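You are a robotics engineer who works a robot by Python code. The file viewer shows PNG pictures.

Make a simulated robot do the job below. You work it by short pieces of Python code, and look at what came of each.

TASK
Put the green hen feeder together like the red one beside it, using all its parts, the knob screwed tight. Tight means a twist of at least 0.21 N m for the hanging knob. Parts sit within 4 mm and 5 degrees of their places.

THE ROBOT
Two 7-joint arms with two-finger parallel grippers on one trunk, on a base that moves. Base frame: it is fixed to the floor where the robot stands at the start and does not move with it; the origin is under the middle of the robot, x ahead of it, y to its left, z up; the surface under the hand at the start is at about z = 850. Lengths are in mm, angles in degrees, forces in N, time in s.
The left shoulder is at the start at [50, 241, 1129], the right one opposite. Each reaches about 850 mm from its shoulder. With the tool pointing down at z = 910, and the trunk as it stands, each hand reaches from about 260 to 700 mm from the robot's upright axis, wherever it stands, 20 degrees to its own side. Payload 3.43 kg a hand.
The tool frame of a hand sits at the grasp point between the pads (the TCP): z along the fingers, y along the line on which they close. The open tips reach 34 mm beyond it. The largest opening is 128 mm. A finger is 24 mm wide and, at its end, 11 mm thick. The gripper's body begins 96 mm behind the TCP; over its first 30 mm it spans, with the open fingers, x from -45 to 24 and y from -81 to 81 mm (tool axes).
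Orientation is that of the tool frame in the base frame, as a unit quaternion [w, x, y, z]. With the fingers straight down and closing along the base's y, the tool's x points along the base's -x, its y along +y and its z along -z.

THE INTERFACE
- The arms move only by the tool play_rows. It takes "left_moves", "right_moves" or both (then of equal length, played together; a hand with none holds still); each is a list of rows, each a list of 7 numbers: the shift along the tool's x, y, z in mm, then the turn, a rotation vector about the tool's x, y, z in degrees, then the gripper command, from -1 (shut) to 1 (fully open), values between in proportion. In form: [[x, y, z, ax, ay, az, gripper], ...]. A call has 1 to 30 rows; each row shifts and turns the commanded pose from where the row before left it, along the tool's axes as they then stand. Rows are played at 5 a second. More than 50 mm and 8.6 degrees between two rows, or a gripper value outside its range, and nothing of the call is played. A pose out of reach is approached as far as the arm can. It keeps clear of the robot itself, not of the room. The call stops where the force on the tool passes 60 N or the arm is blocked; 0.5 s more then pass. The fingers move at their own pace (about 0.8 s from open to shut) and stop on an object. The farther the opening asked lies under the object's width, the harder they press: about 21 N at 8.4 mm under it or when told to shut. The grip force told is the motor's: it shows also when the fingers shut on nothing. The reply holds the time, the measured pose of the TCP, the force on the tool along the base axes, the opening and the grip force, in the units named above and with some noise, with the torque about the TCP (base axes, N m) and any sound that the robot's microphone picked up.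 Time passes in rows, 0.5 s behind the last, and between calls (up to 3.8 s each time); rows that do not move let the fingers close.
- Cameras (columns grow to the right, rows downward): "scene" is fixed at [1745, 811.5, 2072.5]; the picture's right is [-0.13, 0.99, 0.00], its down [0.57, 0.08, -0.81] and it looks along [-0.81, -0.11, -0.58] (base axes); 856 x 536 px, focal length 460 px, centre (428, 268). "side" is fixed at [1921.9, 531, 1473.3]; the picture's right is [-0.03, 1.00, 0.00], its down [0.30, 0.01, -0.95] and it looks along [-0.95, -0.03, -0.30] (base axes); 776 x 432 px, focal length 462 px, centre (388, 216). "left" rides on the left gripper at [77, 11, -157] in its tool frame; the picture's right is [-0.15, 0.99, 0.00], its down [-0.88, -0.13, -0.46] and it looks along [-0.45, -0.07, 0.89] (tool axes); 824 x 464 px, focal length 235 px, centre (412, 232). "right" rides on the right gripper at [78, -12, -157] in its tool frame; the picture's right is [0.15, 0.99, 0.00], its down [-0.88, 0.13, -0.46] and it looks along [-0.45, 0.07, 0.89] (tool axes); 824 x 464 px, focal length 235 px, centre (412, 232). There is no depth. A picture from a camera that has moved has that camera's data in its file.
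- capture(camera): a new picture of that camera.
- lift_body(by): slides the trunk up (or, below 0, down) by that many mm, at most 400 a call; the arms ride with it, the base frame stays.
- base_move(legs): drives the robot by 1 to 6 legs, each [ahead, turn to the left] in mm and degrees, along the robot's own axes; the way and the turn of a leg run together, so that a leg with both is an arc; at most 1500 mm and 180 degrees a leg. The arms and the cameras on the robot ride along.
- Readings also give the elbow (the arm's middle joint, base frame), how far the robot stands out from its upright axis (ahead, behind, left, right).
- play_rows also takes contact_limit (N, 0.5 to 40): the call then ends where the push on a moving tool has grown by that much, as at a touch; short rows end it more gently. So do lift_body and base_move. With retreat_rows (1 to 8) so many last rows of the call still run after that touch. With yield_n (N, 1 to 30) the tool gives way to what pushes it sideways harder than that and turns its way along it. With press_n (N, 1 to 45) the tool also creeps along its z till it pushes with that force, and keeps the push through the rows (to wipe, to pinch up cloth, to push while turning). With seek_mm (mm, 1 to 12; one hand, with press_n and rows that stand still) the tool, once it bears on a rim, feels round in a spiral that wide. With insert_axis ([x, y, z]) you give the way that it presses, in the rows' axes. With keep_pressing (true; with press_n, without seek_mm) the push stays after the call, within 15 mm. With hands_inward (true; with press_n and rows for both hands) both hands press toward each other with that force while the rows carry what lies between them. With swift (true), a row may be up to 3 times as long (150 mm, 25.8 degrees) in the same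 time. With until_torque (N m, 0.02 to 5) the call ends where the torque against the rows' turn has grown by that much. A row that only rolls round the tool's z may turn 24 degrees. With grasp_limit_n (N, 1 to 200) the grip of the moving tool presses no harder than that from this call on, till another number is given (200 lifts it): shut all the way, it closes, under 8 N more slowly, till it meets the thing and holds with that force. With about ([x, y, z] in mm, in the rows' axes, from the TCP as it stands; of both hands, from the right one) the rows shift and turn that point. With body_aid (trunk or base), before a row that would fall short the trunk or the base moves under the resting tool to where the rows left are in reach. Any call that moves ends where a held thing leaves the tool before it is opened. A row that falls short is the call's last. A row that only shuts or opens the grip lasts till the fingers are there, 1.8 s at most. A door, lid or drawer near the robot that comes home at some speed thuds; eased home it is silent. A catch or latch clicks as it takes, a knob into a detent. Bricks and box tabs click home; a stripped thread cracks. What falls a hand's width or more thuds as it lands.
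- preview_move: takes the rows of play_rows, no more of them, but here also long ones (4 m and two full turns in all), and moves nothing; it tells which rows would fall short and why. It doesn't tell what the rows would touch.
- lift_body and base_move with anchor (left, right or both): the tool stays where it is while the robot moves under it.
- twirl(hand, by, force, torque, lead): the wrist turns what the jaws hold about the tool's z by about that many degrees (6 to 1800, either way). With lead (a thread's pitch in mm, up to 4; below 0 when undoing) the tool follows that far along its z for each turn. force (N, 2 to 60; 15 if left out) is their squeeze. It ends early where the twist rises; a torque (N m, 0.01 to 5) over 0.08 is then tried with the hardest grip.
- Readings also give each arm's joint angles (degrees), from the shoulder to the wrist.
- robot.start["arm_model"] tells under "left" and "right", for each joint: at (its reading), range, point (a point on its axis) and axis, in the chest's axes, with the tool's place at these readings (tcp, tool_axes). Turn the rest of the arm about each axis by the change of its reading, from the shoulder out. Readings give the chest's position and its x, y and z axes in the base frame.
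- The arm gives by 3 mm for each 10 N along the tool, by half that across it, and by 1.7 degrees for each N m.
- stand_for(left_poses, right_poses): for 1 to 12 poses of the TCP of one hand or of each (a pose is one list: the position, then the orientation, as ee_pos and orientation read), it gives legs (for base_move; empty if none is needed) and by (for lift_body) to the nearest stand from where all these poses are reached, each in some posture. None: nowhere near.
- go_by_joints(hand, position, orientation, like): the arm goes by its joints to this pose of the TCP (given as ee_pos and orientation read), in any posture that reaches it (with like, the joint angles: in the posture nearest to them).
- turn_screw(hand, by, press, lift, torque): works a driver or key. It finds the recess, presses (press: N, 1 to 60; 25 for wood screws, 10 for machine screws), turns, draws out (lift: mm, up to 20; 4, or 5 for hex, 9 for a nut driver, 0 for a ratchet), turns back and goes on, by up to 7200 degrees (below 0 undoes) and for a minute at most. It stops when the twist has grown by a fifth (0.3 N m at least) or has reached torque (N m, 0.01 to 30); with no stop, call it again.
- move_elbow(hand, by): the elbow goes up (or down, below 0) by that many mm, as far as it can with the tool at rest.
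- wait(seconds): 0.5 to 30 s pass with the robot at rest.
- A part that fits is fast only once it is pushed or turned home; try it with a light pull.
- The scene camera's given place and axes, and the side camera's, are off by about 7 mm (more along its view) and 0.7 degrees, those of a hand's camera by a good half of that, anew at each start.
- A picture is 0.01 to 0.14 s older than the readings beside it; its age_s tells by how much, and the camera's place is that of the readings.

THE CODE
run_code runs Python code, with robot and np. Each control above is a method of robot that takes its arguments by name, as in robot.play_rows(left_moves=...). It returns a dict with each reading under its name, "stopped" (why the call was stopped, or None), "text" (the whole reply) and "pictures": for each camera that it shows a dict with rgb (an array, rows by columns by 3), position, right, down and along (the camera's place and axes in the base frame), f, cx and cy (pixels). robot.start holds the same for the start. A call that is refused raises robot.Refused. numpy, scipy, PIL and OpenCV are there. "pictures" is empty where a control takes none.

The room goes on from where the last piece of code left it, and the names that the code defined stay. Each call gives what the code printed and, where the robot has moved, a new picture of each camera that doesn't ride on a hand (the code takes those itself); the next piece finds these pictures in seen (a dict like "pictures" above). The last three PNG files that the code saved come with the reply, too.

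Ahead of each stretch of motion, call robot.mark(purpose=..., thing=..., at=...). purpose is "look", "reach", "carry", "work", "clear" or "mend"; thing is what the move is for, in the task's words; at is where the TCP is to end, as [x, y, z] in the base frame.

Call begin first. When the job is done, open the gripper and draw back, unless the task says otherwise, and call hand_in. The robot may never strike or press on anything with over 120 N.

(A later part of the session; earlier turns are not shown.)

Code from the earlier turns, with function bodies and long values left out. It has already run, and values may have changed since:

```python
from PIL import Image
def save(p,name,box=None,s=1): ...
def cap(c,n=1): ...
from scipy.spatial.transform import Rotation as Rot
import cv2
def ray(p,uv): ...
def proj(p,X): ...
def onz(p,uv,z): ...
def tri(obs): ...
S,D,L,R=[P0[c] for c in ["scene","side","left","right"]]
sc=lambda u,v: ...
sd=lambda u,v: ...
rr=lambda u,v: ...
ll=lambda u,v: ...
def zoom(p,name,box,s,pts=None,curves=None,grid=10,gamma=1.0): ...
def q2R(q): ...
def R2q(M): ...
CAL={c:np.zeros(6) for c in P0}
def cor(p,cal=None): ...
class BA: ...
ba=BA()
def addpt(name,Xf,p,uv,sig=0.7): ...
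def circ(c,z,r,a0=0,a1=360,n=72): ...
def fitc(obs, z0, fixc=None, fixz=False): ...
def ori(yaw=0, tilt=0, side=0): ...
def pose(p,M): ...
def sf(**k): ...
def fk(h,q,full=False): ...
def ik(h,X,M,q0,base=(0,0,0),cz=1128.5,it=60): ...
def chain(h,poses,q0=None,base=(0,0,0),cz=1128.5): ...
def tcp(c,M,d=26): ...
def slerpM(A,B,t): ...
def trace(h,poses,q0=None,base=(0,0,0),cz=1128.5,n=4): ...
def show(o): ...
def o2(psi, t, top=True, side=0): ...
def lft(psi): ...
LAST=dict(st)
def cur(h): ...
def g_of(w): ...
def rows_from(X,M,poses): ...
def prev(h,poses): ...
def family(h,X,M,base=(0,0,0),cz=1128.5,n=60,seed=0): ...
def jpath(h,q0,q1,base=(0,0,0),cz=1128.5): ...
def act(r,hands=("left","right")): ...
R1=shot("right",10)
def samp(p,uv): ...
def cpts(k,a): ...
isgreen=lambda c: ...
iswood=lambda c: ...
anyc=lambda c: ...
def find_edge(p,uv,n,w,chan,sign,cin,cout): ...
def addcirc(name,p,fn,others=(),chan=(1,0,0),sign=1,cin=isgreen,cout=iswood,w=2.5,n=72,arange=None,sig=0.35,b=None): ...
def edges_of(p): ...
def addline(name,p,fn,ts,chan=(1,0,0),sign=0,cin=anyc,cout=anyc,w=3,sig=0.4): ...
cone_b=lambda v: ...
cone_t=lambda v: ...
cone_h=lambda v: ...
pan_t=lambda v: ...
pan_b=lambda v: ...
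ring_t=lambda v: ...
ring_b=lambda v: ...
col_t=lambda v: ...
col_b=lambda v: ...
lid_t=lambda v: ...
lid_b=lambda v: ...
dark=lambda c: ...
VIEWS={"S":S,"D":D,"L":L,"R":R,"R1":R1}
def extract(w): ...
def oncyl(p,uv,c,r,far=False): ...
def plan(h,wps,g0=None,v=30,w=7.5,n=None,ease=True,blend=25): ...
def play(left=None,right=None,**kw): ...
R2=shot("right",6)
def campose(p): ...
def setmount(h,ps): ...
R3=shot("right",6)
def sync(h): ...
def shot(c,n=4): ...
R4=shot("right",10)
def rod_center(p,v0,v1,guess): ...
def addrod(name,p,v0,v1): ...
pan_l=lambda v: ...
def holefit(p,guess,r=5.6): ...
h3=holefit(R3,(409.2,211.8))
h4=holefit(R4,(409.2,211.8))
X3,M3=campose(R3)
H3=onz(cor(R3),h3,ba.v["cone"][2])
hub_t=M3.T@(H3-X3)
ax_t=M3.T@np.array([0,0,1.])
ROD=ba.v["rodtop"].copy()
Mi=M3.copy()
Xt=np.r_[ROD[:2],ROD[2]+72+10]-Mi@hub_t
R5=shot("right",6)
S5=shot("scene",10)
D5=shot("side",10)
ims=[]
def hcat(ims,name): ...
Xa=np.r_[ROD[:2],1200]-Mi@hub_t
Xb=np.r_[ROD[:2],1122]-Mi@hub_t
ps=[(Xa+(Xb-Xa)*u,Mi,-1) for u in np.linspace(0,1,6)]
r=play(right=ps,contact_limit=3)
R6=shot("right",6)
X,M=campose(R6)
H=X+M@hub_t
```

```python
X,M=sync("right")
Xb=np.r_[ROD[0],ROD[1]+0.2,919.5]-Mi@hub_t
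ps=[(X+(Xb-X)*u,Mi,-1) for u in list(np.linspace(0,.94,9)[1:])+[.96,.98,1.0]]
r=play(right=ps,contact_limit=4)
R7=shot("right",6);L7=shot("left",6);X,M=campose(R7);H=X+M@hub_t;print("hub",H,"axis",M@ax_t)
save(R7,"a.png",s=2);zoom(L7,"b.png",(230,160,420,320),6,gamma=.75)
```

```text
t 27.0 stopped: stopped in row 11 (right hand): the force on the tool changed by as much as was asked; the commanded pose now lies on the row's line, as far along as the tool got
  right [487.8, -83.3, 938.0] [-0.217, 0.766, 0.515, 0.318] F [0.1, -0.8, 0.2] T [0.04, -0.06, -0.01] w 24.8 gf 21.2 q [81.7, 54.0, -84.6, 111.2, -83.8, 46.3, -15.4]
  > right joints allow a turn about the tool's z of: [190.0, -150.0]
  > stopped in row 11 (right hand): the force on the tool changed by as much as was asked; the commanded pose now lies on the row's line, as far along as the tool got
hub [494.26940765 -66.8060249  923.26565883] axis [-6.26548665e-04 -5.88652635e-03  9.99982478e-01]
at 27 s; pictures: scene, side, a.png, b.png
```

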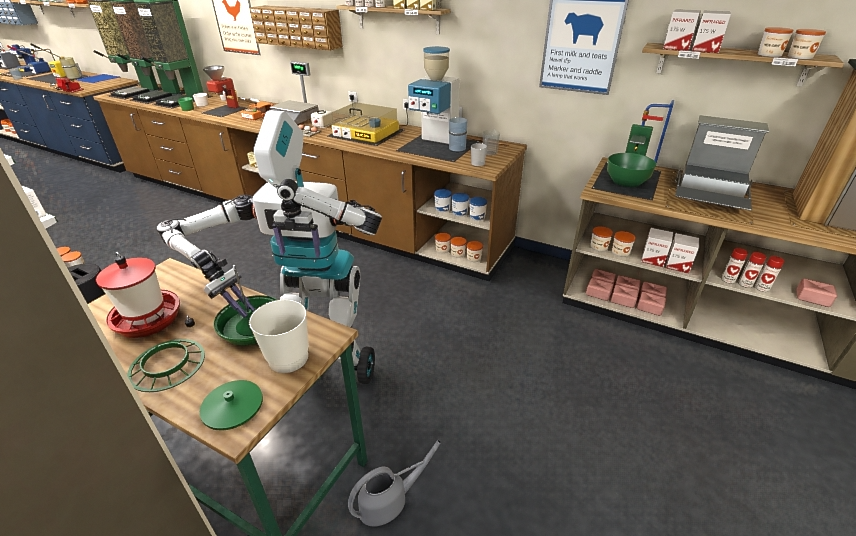

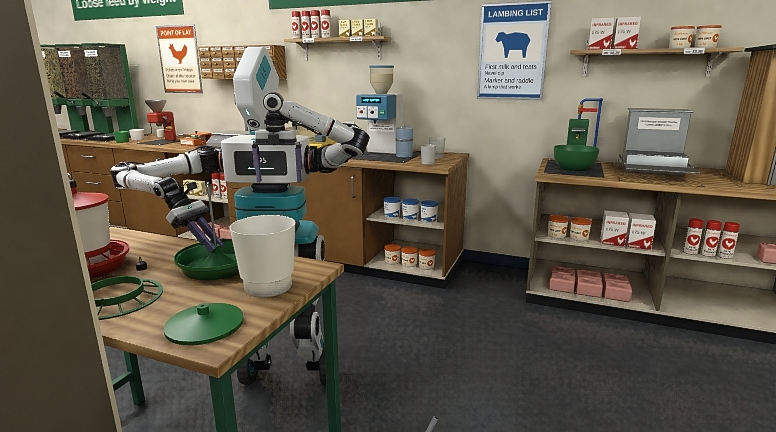

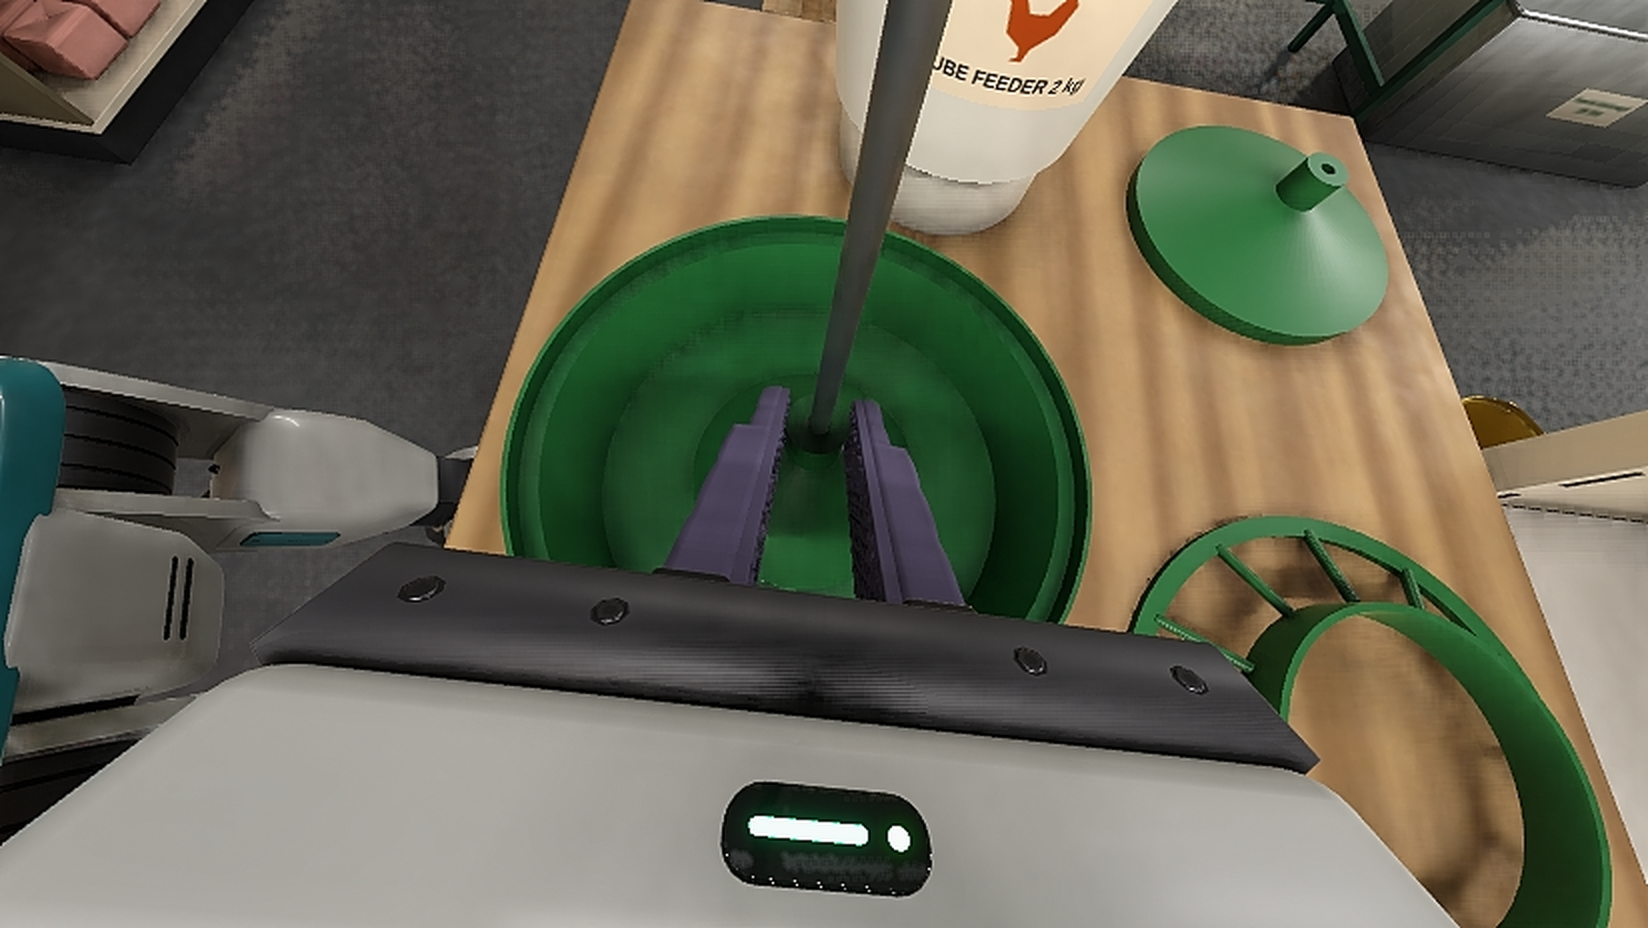

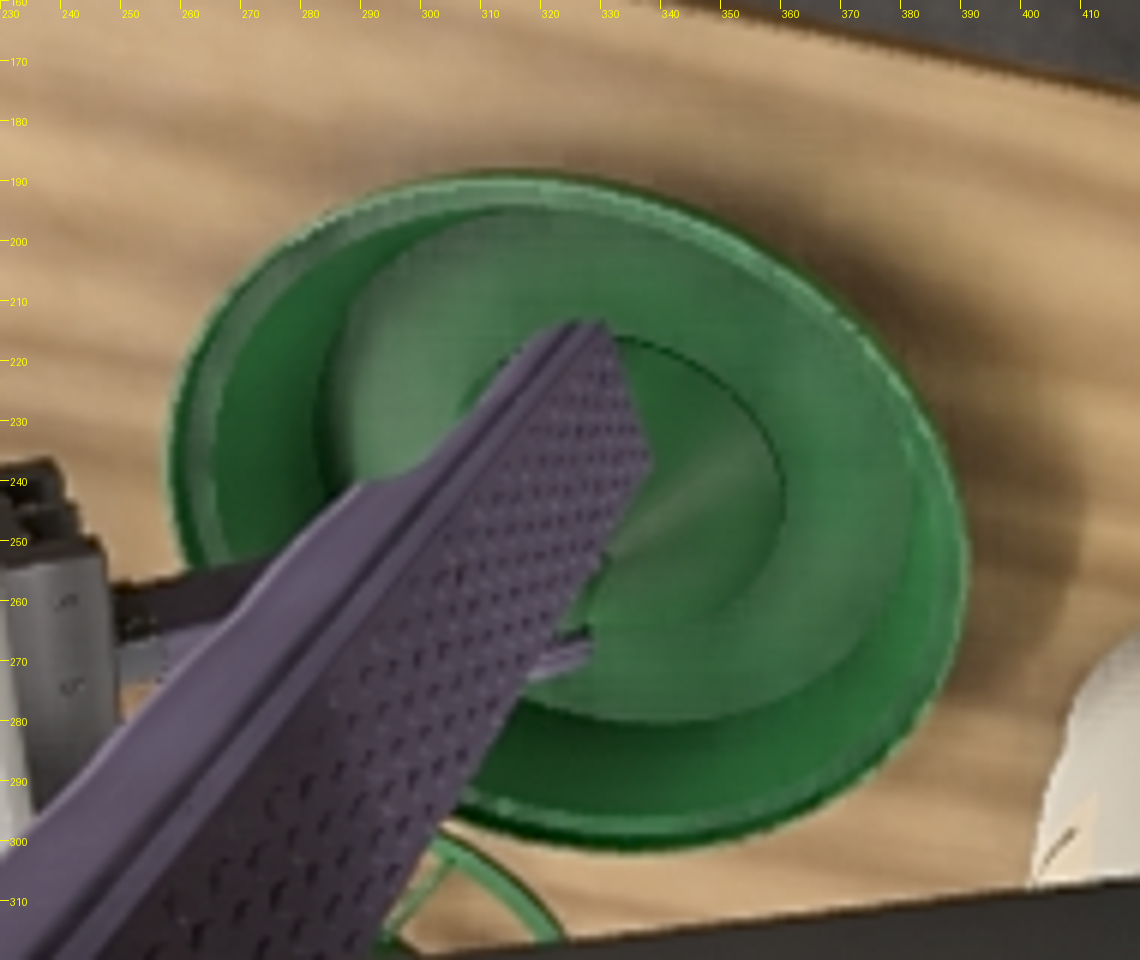

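```python
print(LAST["right_elbow"],LAST["chest position"])
z1=lambda u,v:(R1,np.array([u/7.5+505,v/7.5+100]))
z2=lambda u,v:(R2,np.array([u/3.5+330,v/3.5]))
z4=lambda u,v:(R4,np.array([u/5+330,v/5+40]))
RC=ba.v["ring"][:2]
print("top outer",fitc([z1(748,370),z1(960,183),z1(1250,272),z1(1447,620),z1(1240,833),z1(1000,775),z1(830,630),z2(1125,490),z2(1230,402),z2(1420,778),z4(930,1068),z4(1123,1250)],880,fixc=RC))
print("top inner",fitc([z1(767,370),z1(960,200),z1(1430,620),z1(1235,808),z2(1140,490),z2(1425,759),z4(815,1210)],880,fixc=RC))
print("bot outer",fitc([z1(660,430),z1(760,690),z1(1100,868),z2(1068,530),z2(1350,789),z4(788,1200)],860,fixc=RC))
print("bot inner",fitc([z1(1305,670),z1(880,268),z1(1180,410),z2(1434,690),z2(1180,452),z4(1086,1250),z4(930,1087)],860,fixc=RC))
for uv in [(642,168),(490,283),(450,490),(555,742),(775,955),(1055,1070),(1303,1028),(1435,870)]:
    X=onz(cor(R1),z1(*uv)[1],853)[:2]-RC;print(np.degrees(np.arctan2(X[1],X[0])).round(1),np.linalg.norm(X).round(1),end=" | ")
for uv in [(688,476),(762,643),(915,793)]: print(oncyl(R1,z1(*uv)[1],RC,79))
# hopper
ba.var("hop",[646,143,1048,92],[10,10,10,10])
hop_t=lambda v:tuple(v["hop"]);hop_s=lambda v:(v["hop"][0],v["hop"][1],885.,80.)
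iswhite=lambda c:(c.min(-1)>130)&(c[...,2]>0.75*c[...,0])
notwhite=lambda c:~((c.min(-1)>150)&(c[...,2]>0.8*c[...,0]))
for w in (4,2):
    for k,p in dict(S=S,D=D,R4=R4,R5=R5,R6=R6).items():
        addcirc("ht"+k,p,hop_t,[hop_s],chan=(0,0,1),sign=-1,cin=iswhite,cout=notwhite,w=w)
    ba.solve(False,free=["hop"])
print(ba.v["hop"],ba.sd["hop"])
H=ba.v["hop"]
for uv in [(985/2,183/2),(1000/2,181/2)]:
    for r_ in (78,80,82): print("shoulder",r_,oncyl(R7,uv,H,r_).round(1))
print("neck bottom",np.linalg.norm(onz(cor(R7),(955/2,234/2),849)[:2]-H[:2]),np.linalg.norm(onz(cor(R6),(330+665/6,110+458/6),849)[:2]-H[:2]))
zoom(R7,"a.png",(400,0,600,130),8,curves=[proj(cor(R7),circ(H,849,70)),proj(cor(R7),circ(H,885,80))])
zoom(R5,"b.png",(380,60,540,220),8,curves=edges_of(R5))
```

```text
[246.7, -481.2, 1098.4] [0.4, -0.0, 1130.6]
top outer (array([  729.4, 12680.1,   883.6,    77.4]), array([-1.5, -0.3,  5.1, -1.6, -1.6,  1.4,  2.1,  0.5, -2.7,  1.2, -1.5,
       -1.2]))
top inner (array([ 714.4, 5567.3,  883.8,   71.8]), array([ 0.1,  0.6, -0.1, -1.1,  0.7,  0.1, -0.2]))
bot outer (array([  682.3, -5963.5,   861. ,    74.8]), array([ 0.4, -0.7, -0.6,  0.8, -0.1,  0.2]))
bot inner (array([ 774.2, 3301. ,  862. ,   71.7]), array([ 0.3,  1. ,  0.4, -1. , -1.5,  1.4, -0.6]))
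99.3 115.3 | 129.0 116.8 | 158.7 117.1 | -171.2 115.8 | -141.6 115.0 | -111.5 115.9 | -80.6 115.1 | -50.9 116.4 | [ 654.77727239 -251.85487254  871.4229514 ]
[ 651.08168142 -290.63638725  871.12166726]
[ 667.35048913 -327.726449    870.32241541]
[ 644.87078034  143.8517499  1049.51237366   92.31678301] [0.25552368 0.31380978 0.33382641 0.24820413]
shoulder 78 [633.   66.8 897.8]
shoulder 80 [631.5  65.  899.5]
shoulder 82 [630.   63.2 901.3]
shoulder 78 [641.9  65.9 898.6]
shoulder 80 [640.2  64.  900.5]
shoulder 82 [638.5  62.1 902.4]
neck bottom 68.01265016812134 67.63318735528549
at 27 s; pictures: a.png, b.png
```

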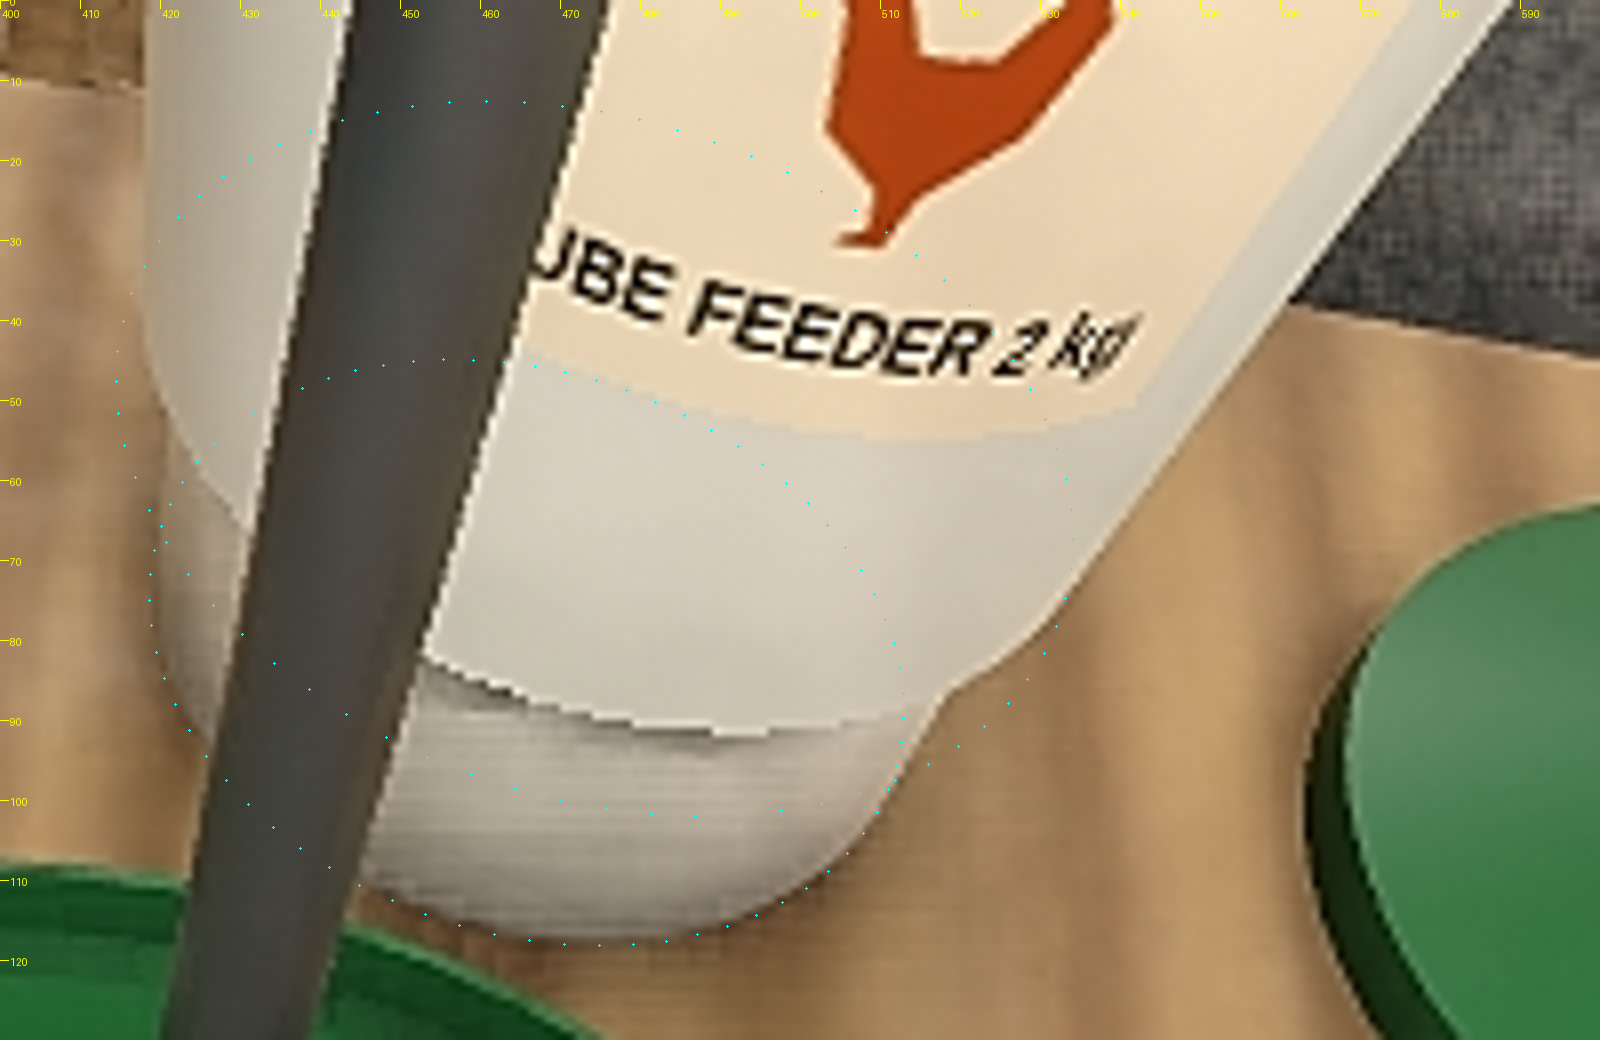

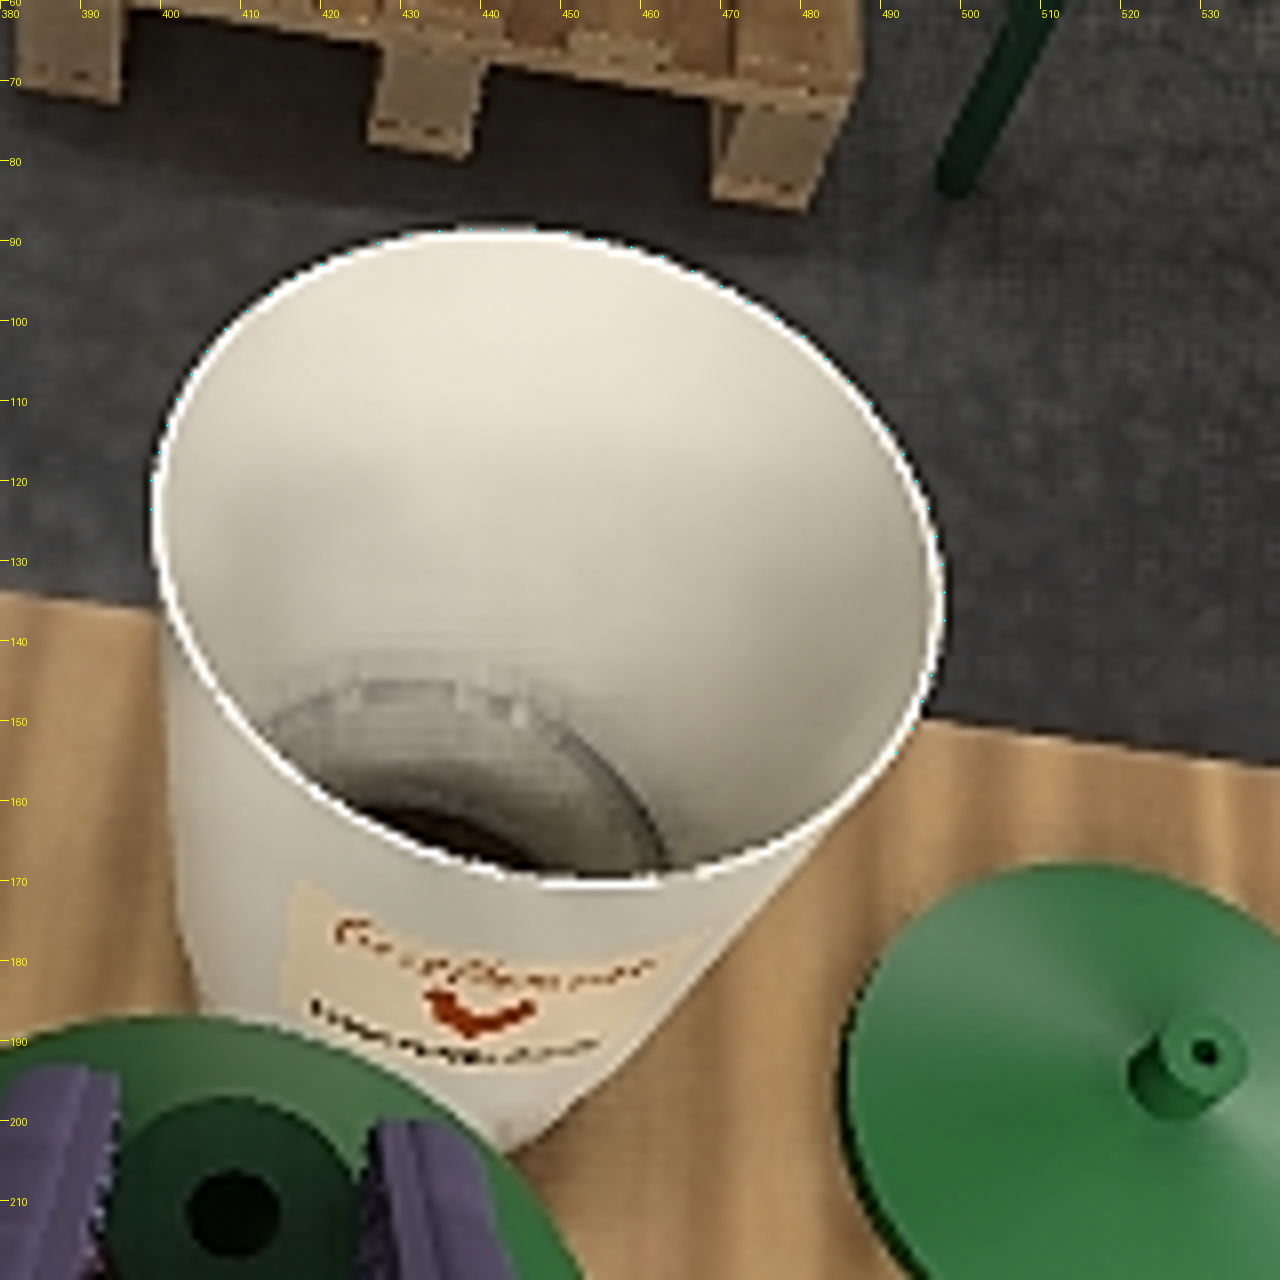

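```python
HOPC=ba.v["hop"][:2].copy()
a=oncyl(R6,(330+722/6,110+302/6),HOPC,81);print("green label",np.degrees(np.arctan2(*(a[:2]-HOPC)[::-1])),a)
e1=oncyl(R5,(380+290/8,60+980/8),HOPC,81);e2=oncyl(R5,(380+650/8,60+1062/8),HOPC,80);print([np.degrees(np.arctan2(*(e[:2]-HOPC)[::-1])) for e in (e1,e2)])
RED=np.array([509.7,-503.])
a=oncyl(L,(130/3.1,480/3.1+130),RED,84);print("red label",np.degrees(np.arctan2(*(a[:2]-RED)[::-1])),a)
a=oncyl(R,(505/3.2+50,400/3.2+110),RED,84);print("red label",np.degrees(np.arctan2(*(a[:2]-RED)[::-1])),a)
def hd(psi): return np.array([np.cos(np.radians(psi)),np.sin(np.radians(psi)),0])
def o3(psi,t,side=0): return ori(psi-180,-t,side)
Mr=o3(24,35);Mr2=o3(50,35)
def ringtcp(c,psi,z): return np.r_[c[:2],0]+72.6*lft(psi)-11.7*hd(psi)+[0,0,z]
Xr=ringtcp(RC,24,893.7);print(Xr)
o=trace("right",[("back",np.array([478,-135,1000.]),o3(60,42)),("pre",Xr-Mr[:,2]*60+[0,0,20],Mr),("ring",Xr,Mr),("up",Xr+[-70,30,310],Mr),("over",ringtcp(ROD,50,1205),Mr2),("down",ringtcp(ROD,50,935),Mr2)],LAST["right_joint angles"]);show(o)
ow=trace("left",[("mid",np.array([440,230,1190.]),ori(85,-22)),("wait",np.array([520,250,1160.]),ori(175,-45))],None);show(ow)
for B in [(0,0,0),(100,0,0)]:
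  for p1,p2,sg in [(0,-105,-1),(35,-70,1),(20,-85,1),(0,-50,1)]:
    print(B,p1,p2,sg);M=o3(p1,45);M2=o3(p2,45)
    show(trace("left",[("hop",tcp(np.r_[HOPC,1030]+sg*88*lft(p1),M,15),M),("up",tcp(np.r_[HOPC,1300]+sg*88*lft((p1+p2)/2),o3((p1+p2)/2,45),15),o3((p1+p2)/2,45)),("over",tcp(np.r_[ROD[:2],1340]+sg*88*lft(p2),M2,15),M2),("down",tcp(np.r_[ROD[:2],1060]+sg*88*lft(p2),M2,15),M2)],ow[-1][3],B))
```

```text
green label -108.35184452189613 [619.36781515  66.97133129 963.87022753]
code19:4: RuntimeWarning: invalid value encountered in sqrt
  t=(-b+(1 if far else -1)*np.sqrt(b*b-4*a*cc))/(2*a);return o+t*d
[np.float64(-143.88014578835458), np.float64(nan)]
red label 161.4207967791735 [ 430.07773384 -476.23631693 1001.17209608]
red label 161.87604197349907 [ 429.86759782 -476.86979599 1005.68672287]
[ 688.92763502 -216.94384174  893.7       ]
  back     err  0.0 marg  27 [ 87  61 -78 117 -83  58  -5] el [ 215. -504. 1125.] wr [ 399. -272. 1175.]
  pre      err  0.0 marg  34 [  89   45  -83   82 -100   62   14] el [ 282. -448. 1127.] wr [ 534. -286. 1156.]
  ring     err  0.0 marg  55 [  83   38  -85   72 -102   54   11] el [ 303. -419. 1098.] wr [ 565. -272. 1087.]
  up       err  0.0 marg  31 [117  35 -83  71 -85  84  15] el [ 286. -401. 1252.] wr [ 495. -242. 1397.]
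  over     err  0.0 marg  32 [125  34 -80 102 -69  79  26] el [ 268. -400. 1283.] wr [ 345. -133. 1398.]
  down     err  0.0 marg  18 [  95   41  -95  126 -111   58   42] el [ 297. -429. 1148.] wr [ 345. -133. 1128.]
  mid      err  0.0 marg  11 [ 135   47 -105   80  -44  101  -55] el [ 212.  456. 1283.] wr [ 448.  318. 1409.]
  wait     err  0.0 marg  25 [126  60 -93 115 -97  79  52] el [ 192.  498. 1229.] wr [ 354.  265. 1327.]
(0, 0, 0) 0 -105 -1
  hop      err  0.0 marg  32 [ 108   19 -100   89 -116   72   76] el [ 335.  326. 1219.] wr [ 467.   56. 1207.]
  up       err  0.0 marg  31 [123  29 -77  62 -67  84  -8] el [ 283.  373. 1287.] wr [ 467.  231. 1477.]
  over     err  0.0 marg  17 [129  12 -78  48 -33  98 -42] el [ 287.  284. 1324.] wr [ 456.  127. 1517.]
  down     err  0.0 marg  28 [103  32 -87  97 -48  64 -44] el [ 316.  389. 1190.] wr [ 456.  127. 1237.]
(0, 0, 0) 35 -70 1
  hop      err  0.0 marg  25 [ 116   29 -110   99 -112   90  103] el [ 304.  375. 1247.] wr [ 449.  114. 1207.]
  up       err  0.0 marg  31 [126  28 -86  49 -84  82   7] el [ 278.  368. 1297.] wr [ 502.  281. 1477.]
  over     err  9.2 marg  18 [127  -1 -75  20 -59  93 -32] el [ 293.  218. 1320.] wr [ 509.  133. 1511.]
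  down     err  0.0 marg  34 [ 99  26 -84  80 -71  58 -17] el [ 333.  360. 1177.] wr [ 517.  130. 1237.]
(0, 0, 0) 20 -85 1
  hop      err  0.0 marg  30 [ 111   39 -103  103 -119   82   86] el [ 288.  420. 1217.] wr [ 448.  166. 1207.]
  up       err  0.0 marg  18 [124  16 -81  20 -77  86 -23] el [ 300.  310. 1300.] wr [ 542.  313. 1477.]
  over     err115.4 marg   7 [123   6 -75  39 -49  93 -38] el [ 308.  256. 1302.] wr [ 504.  116. 1482.]
  down     err  9.0 marg   7 [ 99  17 -84  62 -57  67 -42] el [ 348.  314. 1177.] wr [ 567.  117. 1237.]
(0, 0, 0) 0 -50 1
  hop      err  0.0 marg  32 [ 105   47  -95   99 -117   67   59] el [ 268.  456. 1184.] wr [ 467.  232. 1207.]
  up       err  0.0 marg  32 [124  24 -82  39 -82  83  -6] el [ 290.  351. 1293.] wr [ 521.  299. 1477.]
  over     err  0.0 marg  32 [129  13 -79  51 -68  83   0] el [ 285.  290. 1326.] wr [ 449.  125. 1517.]
  down     err  0.0 marg  40 [104  33 -88  98 -91  54  21] el [ 314.  391. 1195.] wr [ 449.  125. 1237.]
(100, 0, 0) 0 -105 -1
  hop      err  0.0 marg  26 [ 114   24 -101  112 -115   80   92] el [ 417.  350. 1245.] wr [ 467.   56. 1207.]
  up       err  0.0 marg  30 [127  40 -75  87 -64  83   8] el [ 345.  426. 1284.] wr [ 467.  231. 1477.]
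  over     err  0.0 marg  26 [128  21 -68  75 -35  89 -24] el [ 377.  337. 1318.] wr [ 456.  127. 1517.]
  down     err  0.0 marg  25 [102  38 -82 119 -55  58 -26] el [ 399.  418. 1185.] wr [ 456.  127. 1237.]
(100, 0, 0) 35 -70 1
  hop      err  0.0 marg  20 [ 126   33 -112  121 -106   95  117] el [ 373.  396. 1279.] wr [ 449.  114. 1207.]
  up       err  0.0 marg  25 [132  43 -86  79 -82  86  23] el [ 326.  439. 1291.] wr [ 502.  281. 1477.]
  over     err  0.0 marg  30 [129  17 -75  61 -56  85  -9] el [ 382.  314. 1322.] wr [ 517.  130. 1517.]
  down     err  0.0 marg  38 [103  36 -86 106 -78  53   2] el [ 407.  405. 1189.] wr [ 517.  130. 1237.]
(100, 0, 0) 20 -85 1
  hop      err  0.0 marg  19 [ 118   46 -105  125 -116   90   98] el [ 355.  451. 1232.] wr [ 448.  166. 1207.]
  up       err  0.0 marg  25 [127  41 -82  67 -74  85   2] el [ 345.  428. 1281.] wr [ 542.  313. 1477.]
  over     err  0.0 marg  23 [128   8 -77  42 -46  92 -30] el [ 390.  264. 1324.] wr [ 567.  117. 1517.]
  down     err  0.0 marg  35 [102  29 -86  93 -62  57 -24] el [ 424.  376. 1186.] wr [ 567.  117. 1237.]
(100, 0, 0) 0 -50 1
  hop      err  0.0 marg  21 [ 108   58  -95  123 -118   75   69] el [ 322.  494. 1183.] wr [ 467.  232. 1207.]
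  up       err  0.0 marg  28 [128  42 -82  74 -79  86  13] el [ 339.  435. 1281.] wr [ 521.  299. 1477.]
  over     err  0.0 marg  30 [134  23 -76  77 -66  83  18] el [ 358.  346. 1334.] wr [ 449.  125. 1517.]
  down     err  0.0 marg  24 [108  39 -88 120 -98  57  40] el [ 392.  419. 1208.] wr [ 449.  125. 1237.]
at 27 s; pictures: none, as the robot has not moved
```

```python
X,M=sync("right");sync("left")
robot.mark(purpose="clear",thing="green cone",at=[float(a) for a in X-M[:,2]*55])
ps=[(X,M,g_of(40)),(X-M[:,2]*6,M,g_of(46)),(X-M[:,2]*28+[0,0,2],M,g_of(46)),(X-M[:,2]*58+[0,0,5],M,g_of(46))]
r=play(right=ps)
Xpre=Xr-Mr[:,2]*45+[0,0,15]
robot.mark(purpose="reach",thing="green grille ring",at=[float(a) for a in Xr])
sync("right")
pr=plan("right",[(np.array([520,-175,1000.]),o3(55,42),g_of(40)),(np.array([620,-222,975.]),o3(32,37),g_of(32)),(Xpre,Mr,g_of(30))],n=16,blend=40)
pl=plan("left",[(np.array([435,225,1170.]),ori(110,-27),g_of(60))],n=16)
for ps,h in((pr,"right"),(pl,"left")):
    rw=np.array(rows_from(*cur(h),ps));print(np.linalg.norm(rw[:,:3],axis=1).max(),np.linalg.norm(rw[:,3:6],axis=1).max())
    print(robot.preview_move(**{h+"_moves":rw.tolist()})["text"])
r=play(left=pl,right=pr)
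print(r["right_elbow"],r["left_elbow"])
R8=shot("right",8);L8=shot("left",8)
print(R8["X"],Xpre)
save(R8,"a.png",s=2);save(L8,"b.png",s=2)
```

```text
t 28.7 stopped: None
  right [472.5, -123.4, 983.4] [-0.218, 0.765, 0.516, 0.318] F [-0.1, -0.2, 0.0] T [0.0, 0.01, 0.0] w 46.1 gf 0.0 q [84.8, 61.5, -80.2, 114.5, -76.2, 52.4, -19.3]
  > right joints allow a turn about the tool's z of: [190.0, -150.0]
16.51063621190191 3.4293015413000303
every row is in reach
9.238721529956662 7.700858404247236
every row is in reach
t 32.6 stopped: None
  left [435.4, 224.9, 1172.3] [0.132, 0.797, -0.558, 0.192] F [0.0, -0.1, 0.1] T [0.03, 0.0, 0.0] w 65.1 gf 0.0 q [127.9, 58.3, -92.7, 96.5, -53.8, 91.9, -23.6]
  right [666.8, -227.4, 946.2] [-0.062, 0.932, 0.201, 0.296] F [0.8, 0.2, -0.3] T [0.03, -0.01, 0.02] w 30.9 gf 0.0 q [89.9, 43.9, -88.1, 79.7, -98.3, 57.4, 13.6]
  > left joints allow a turn about the tool's z of: [150.0, -210.0]
  > right joints allow a turn about the tool's z of: [160.0, -180.0]
[284.3, -440.8, 1132.6] [191.1, 493.8, 1241.2]
[ 664.76577253 -227.21675107  945.53687755] [ 665.34816835 -227.44209668  945.56184199]
at 33 s; pictures: scene, side, a.png, b.png
```

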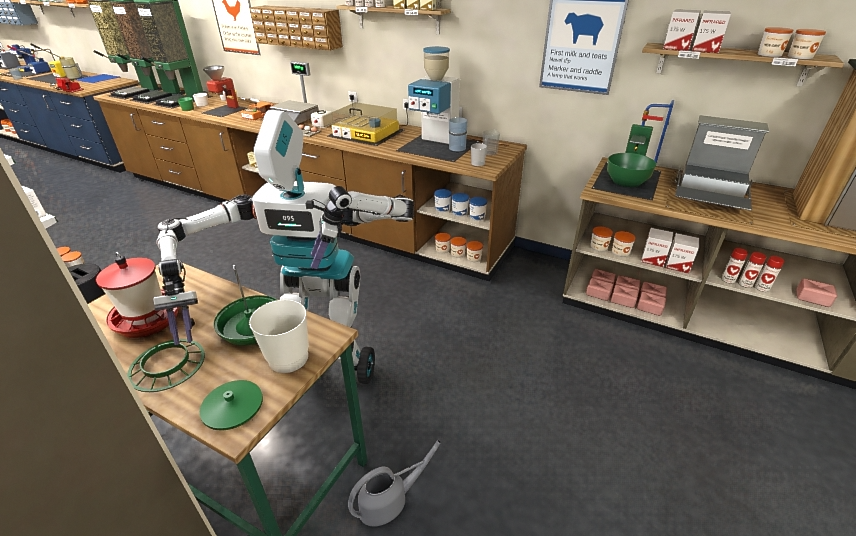

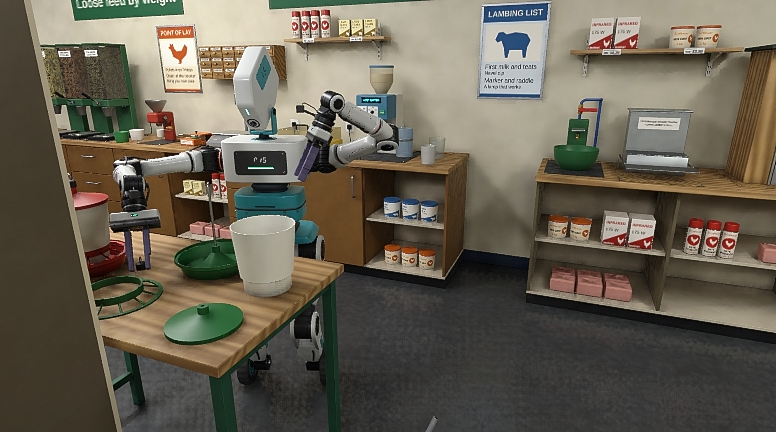

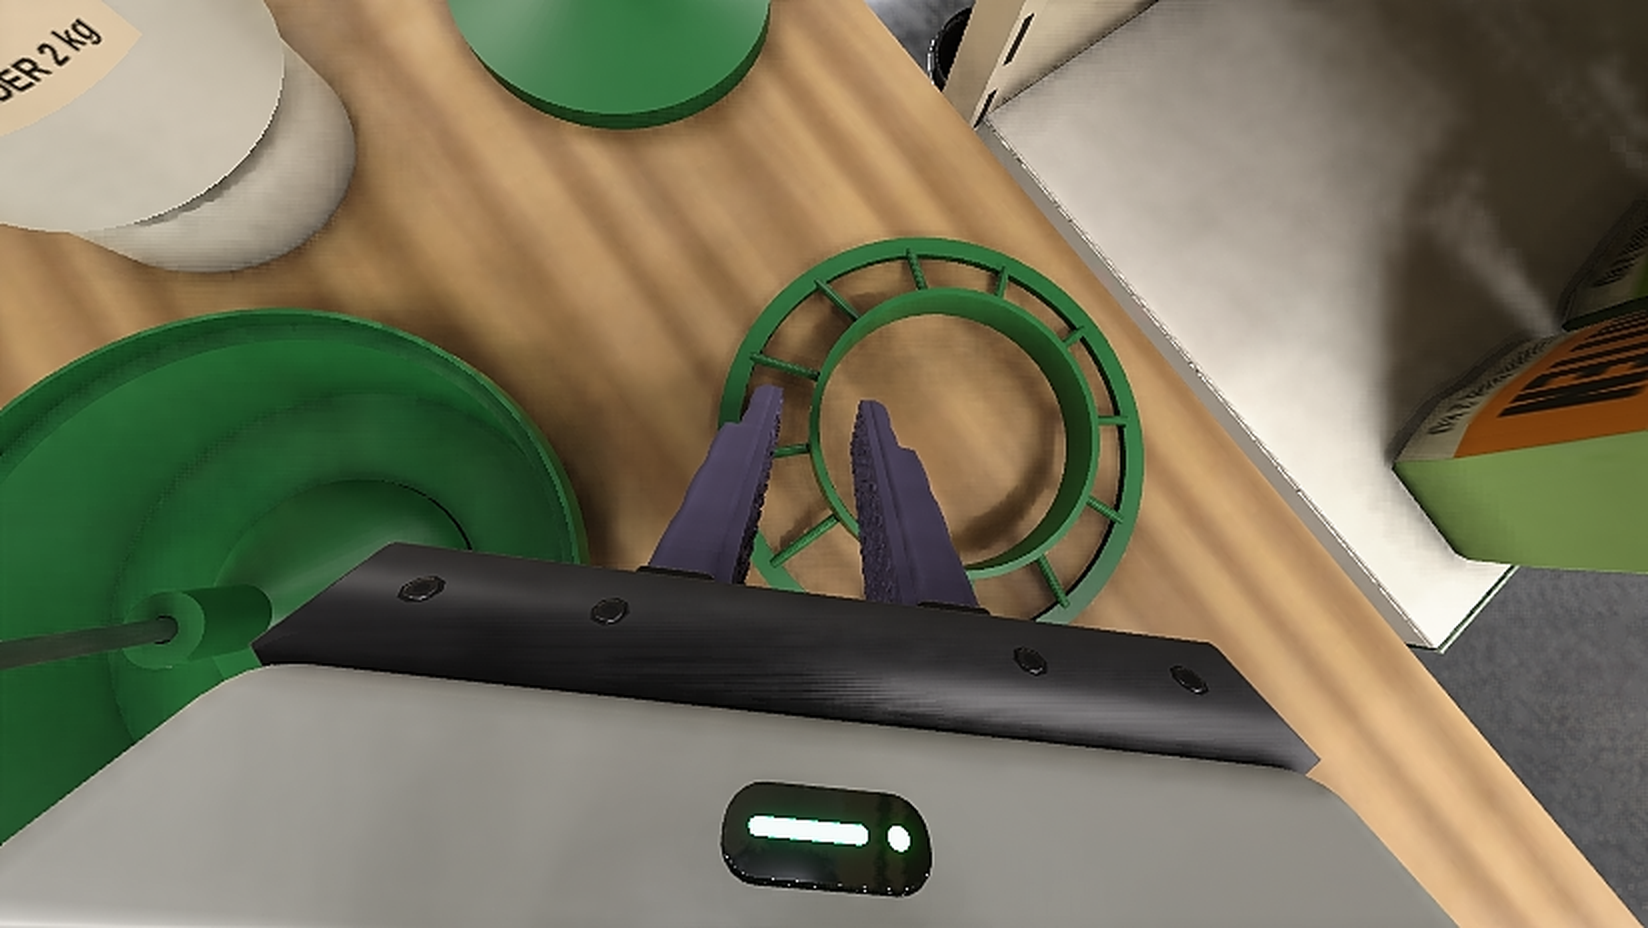

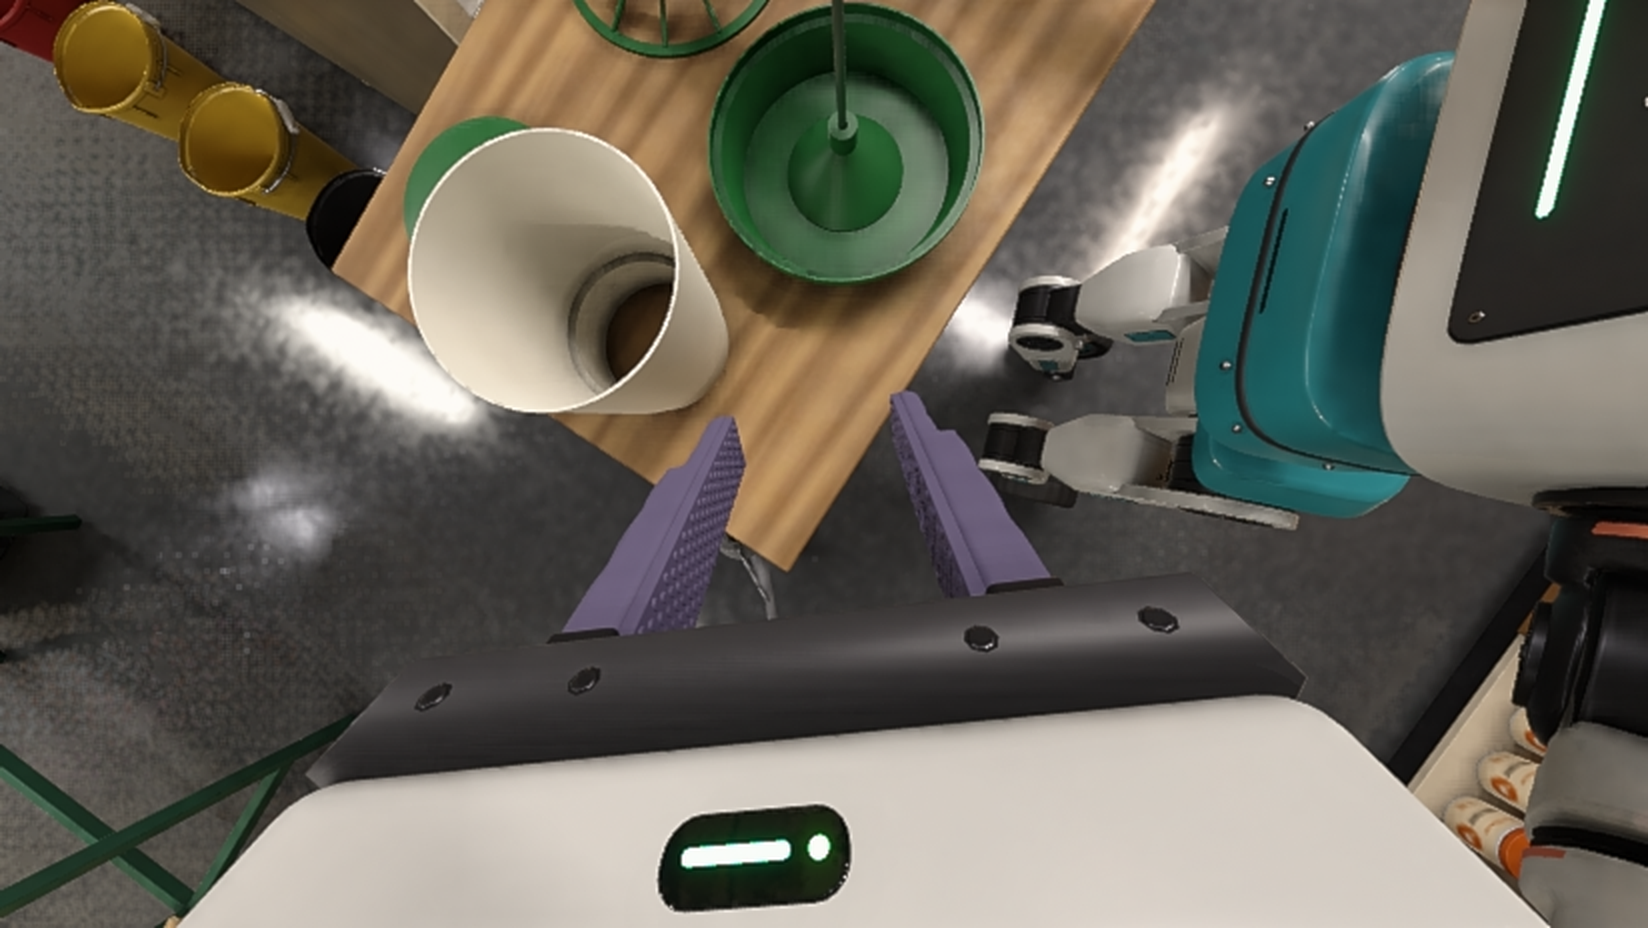

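```python
_cor0=cor
def cor(p,cal=None):
    v=cal if cal is not None else ba.v
    q=_cor0(p,v if p["cam"] in v else CAL)
    k=v.get("pp"+p.get("id","-"))
    if k is not None:
        q["position"]=q["position"]+k[:3];Q=Rot.from_rotvec(np.radians(k[3:])).as_matrix()
        for a in("right","down","along"): q[a]=Q@q[a]
    return q
def reg(p,name):
    p["id"]=name;ba.var("pp"+name,np.zeros(6),[.6,.6,.6,.08,.08,.08])
for k,p in dict(R=R,L=L,R1=R1,R2=R2,R4=R4,R7=R7,R8=R8,L8=L8).items(): reg(p,k)
ba.v["ring"][4:]=[76,36,13];ba.pr["ring"][0][4:]=[76,36,13]
ba.var("colin",[72],[2]);ba.var("pan2",ba.v["pan"][:2],[1.5,1.5])
pan2_t=lambda v:(*v["pan2"],v["pan"][2],v["pan"][3]);pan2_l=lambda v:(*v["pan2"],v["pan"][2]-v["pan"][4],v["panl"][0]);pan2_b=lambda v:(*v["pan2"],v["zt"][0],112.)
coli_t=lambda v:(*col_t(v)[:3],v["colin"][0]);coli_b=lambda v:(*col_b(v)[:3],v["colin"][0])
def extract2(w):
    for k,p in dict(R7=R7,R8=R8,L8=L8).items():
        addcirc("pt"+k,p,pan2_t,[pan2_l,pan2_b],w=w,cin=dark);addcirc("pl"+k,p,pan2_l,[pan2_t,pan2_b],w=w,cin=dark)
        addcirc("rt"+k,p,ring_t,[ring_b,col_t],w=w,cin=dark);addcirc("rb"+k,p,ring_b,[ring_t,col_t],w=w,cin=dark)
        addcirc("lt"+k,p,lid_t,[lid_b,lambda v:(*v["lid"],15.)],w=w,cin=dark);addcirc("lb"+k,p,lid_b,[lid_t],w=w,cin=dark)
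    for k,p in dict(R1=R1,R2=R2,R4=R4,R7=R7,R8=R8).items():
        addcirc("kt"+k,p,col_t,[col_b],w=w,cin=dark);addcirc("kb"+k,p,col_b,[col_t],w=w,cin=dark)
        addcirc("it"+k,p,coli_t,w=1.5,sign=-1,cin=iswood,cout=isgreen,n=48);addcirc("ib"+k,p,coli_b,w=1.5,sign=-1,cin=iswood,cout=isgreen,n=48)
    addcirc("htL8",L8,hop_t,[hop_s],chan=(0,0,1),sign=-1,cin=iswhite,cout=notwhite,w=w)
addpt("lidR7",lambda v:v["lid"],R7,(1328/2,169/2),0.6)
import time;t0=time.time()
for w in (3.5,2):
    extract(2);ba.terms=[t for t in ba.terms if t[0] not in("cbR4",)];extract2(w);ba.solve(w==2)
print(time.time()-t0)
zoom(R8,"a.png",(340,100,590,330),5,curves=edges_of(R8),pts=[proj(cor(R8),np.r_[ba.v["ring"][:2],884]+74*lft(24))])
zoom(L8,"b.png",(190,0,510,220),4.5,curves=edges_of(L8),pts=[proj(cor(L8),np.r_[ba.v["pan2"],923.3])])
```

```text
scene [-1.22  1.04  1.86  0.38 -0.37  0.44] +- [2.68 3.06 3.2  0.09 0.09 0.09]
side [ 1.08 -1.49  8.01 -0.03  0.47  0.19] +- [2.43 2.21 2.77 0.08 0.09 0.08]
left [ 1.06 -3.59  3.22 -0.07  0.18  0.21] +- [0.72 0.72 1.06 0.08 0.09 0.09]
right [ 3.73  2.53  6.62  0.23 -0.   -0.48] +- [0.48 0.45 0.87 0.04 0.05 0.08]
tipw [65.48 35.01 11.84] +- [0.5  0.94 0.31]
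cone [ 337.26 -274.04  920.81] +- [0.47 0.41 0.81]
rodtop [ 495.89  -67.29 1139.19] +- [0.53 0.51 1.19]
lid [866.04  36.73 902.9 ] +- [0.75 0.65 0.91]
rodbot [495.69 -67.11 852.08] +- [0.49 0.41 1.08]
c1 [466.25 351.69 847.84] +- [1.99 1.82 2.21]
c2 [1035.97  133.22  840.42] +- [5.79 3.75 5.73]
zt [849.42] +- [0.8]
coneb [60.32  0.88] +- [0.13 0.44]
hub [13.07  4.59] +- [0.08 0.08]
pan [495.71 -67.1  900.87 128.54  10.69] +- [0.46 0.37 0.79 0.24 0.67]
ring [ 727.55 -279.58  125.43    4.17   75.73   35.27   13.25] +- [0.59 0.54 0.19 0.29 0.12 0.2  0.2 ]
lidb [96.33 10.57] +- [0.2  0.32]
panl [129.81] +- [0.22]
hop [ 646.31  142.79 1050.94   92.14] +- [0.59 0.51 0.77 0.24]
ppR [ 0.15 -0.55  0.23 -0.06  0.03 -0.  ] +- [0.5  0.54 0.48 0.07 0.06 0.06]
ppL [-0.29 -0.04  0.09 -0.02  0.05 -0.02] +- [0.57 0.53 0.53 0.07 0.07 0.07]
ppR1 [-0.52 -0.03  0.06  0.01  0.12  0.11] +- [0.4  0.4  0.37 0.04 0.05 0.05]
ppR2 [-0.33  0.59  0.38  0.06  0.02  0.09] +- [0.37 0.4  0.38 0.05 0.05 0.05]
ppR4 [ 0.19  0.4   0.06  0.09  0.09 -0.08] +- [0.44 0.55 0.42 0.05 0.06 0.05]
ppR7 [ 0.8  -0.27  0.22 -0.   -0.05  0.1 ] +- [0.42 0.4  0.34 0.04 0.05 0.05]
ppR8 [-0.12  1.2   0.37 -0.06 -0.12  0.01] +- [0.46 0.59 0.37 0.06 0.07 0.05]
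ppL8 [-0.13  0.02 -0.29  0.04  0.06 -0.  ] +- [0.54 0.54 0.56 0.07 0.08 0.07]
colin [71.48] +- [0.13]
pan2 [495.8  -67.74] +- [0.48 0.46]
tipleft0:0.4 tipleft1:0.3 tipleft2:0.3 tipleft3:0.4 tipright0:0.4 tipright1:0.7 tipright2:0.6 tipright3:0.3 fs0:0.6 fd0:0.6 fs1:0.2 fd1:0.4 fs2:0.6 fd2:0.2 fs3:0.5 fd3:0.1 coneright:0.3 coneleft:0.7 coneside:1.3 conescene:0.5 rodtopside:0.6 rodtopscene:0.4 rodbotside:0.4 rodbotright:0.8 lidside:0.6 lidscene:0.5 c1side:0.1 c1scene:0.2 c1right:0.7 c1left:0.6 c2side:0.1 c2scene:0.1 coneR1:0.2 rodbotR1:0.0 lidR1:0.7 rodtopR4:0.2 rodvert:0.3 rodR4:0.4 rodR1:0.5 rodR:0.1 lidR4:0.2 ctR2:0.3 chR2:0.4 htS:0.3 htD:0.2 htR4:0.3 htR5:0.4 htR6:0.3 lidR7:0.2 cbS:0.3 ptS:0.2 plS:0.2 rtS:1.3 rbS:0.3 ltS:0.2 lbS:0.4 cbD:0.7 ptD:0.6 rtD:0.2 rbD:0.2 ltD:0.6 lbD:0.3 cbL:0.3 ptL:0.3 plL:1.6 rbL:0.3 cbR:0.1 ptR:0.7 plR:0.9 rbR:0.4 cbR1:0.2 ptR1:0.5 plR1:0.5 rtR1:0.2 rbR1:0.3 ltR1:1.5 lbR1:0.3 ptR4:0.3 plR4:2.2 rtR4:0.2 rbR4:0.3 ltR4:0.8 lbR4:0.5 cbR2:0.4 ptR2:0.9 plR2:0.2 rtR2:0.6 rbR2:0.3 ltR2:1.5 lbR2:0.4 ctR:0.2 chR:0.3 ctR1:0.2 chR1:0.3 ctL:0.2 chL:0.8 ptR7:0.8 rtR7:0.3 rbR7:0.7 ltR7:0.8 lbR7:0.3 ptR8:0.4 plR8:0.9 rtR8:0.2 ltR8:2.0 lbR8:0.4 ptL8:0.5 plL8:1.7 rbL8:0.5 ltL8:0.4 ktR1:0.9 kbR1:0.4 itR1:0.6 ibR1:0.3 ktR2:0.6 kbR2:0.4 itR2:0.5 ibR2:0.3 ktR4:1.0 kbR4:0.4 itR4:0.7 ibR4:0.6 ktR7:1.1 kbR7:0.5 itR7:1.0 ibR7:0.4 ktR8:0.7 kbR8:0.5 itR8:1.1 ibR8:0.4 htL8:0.2
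13.519069194793701
at 33 s; pictures: a.png, b.png
```

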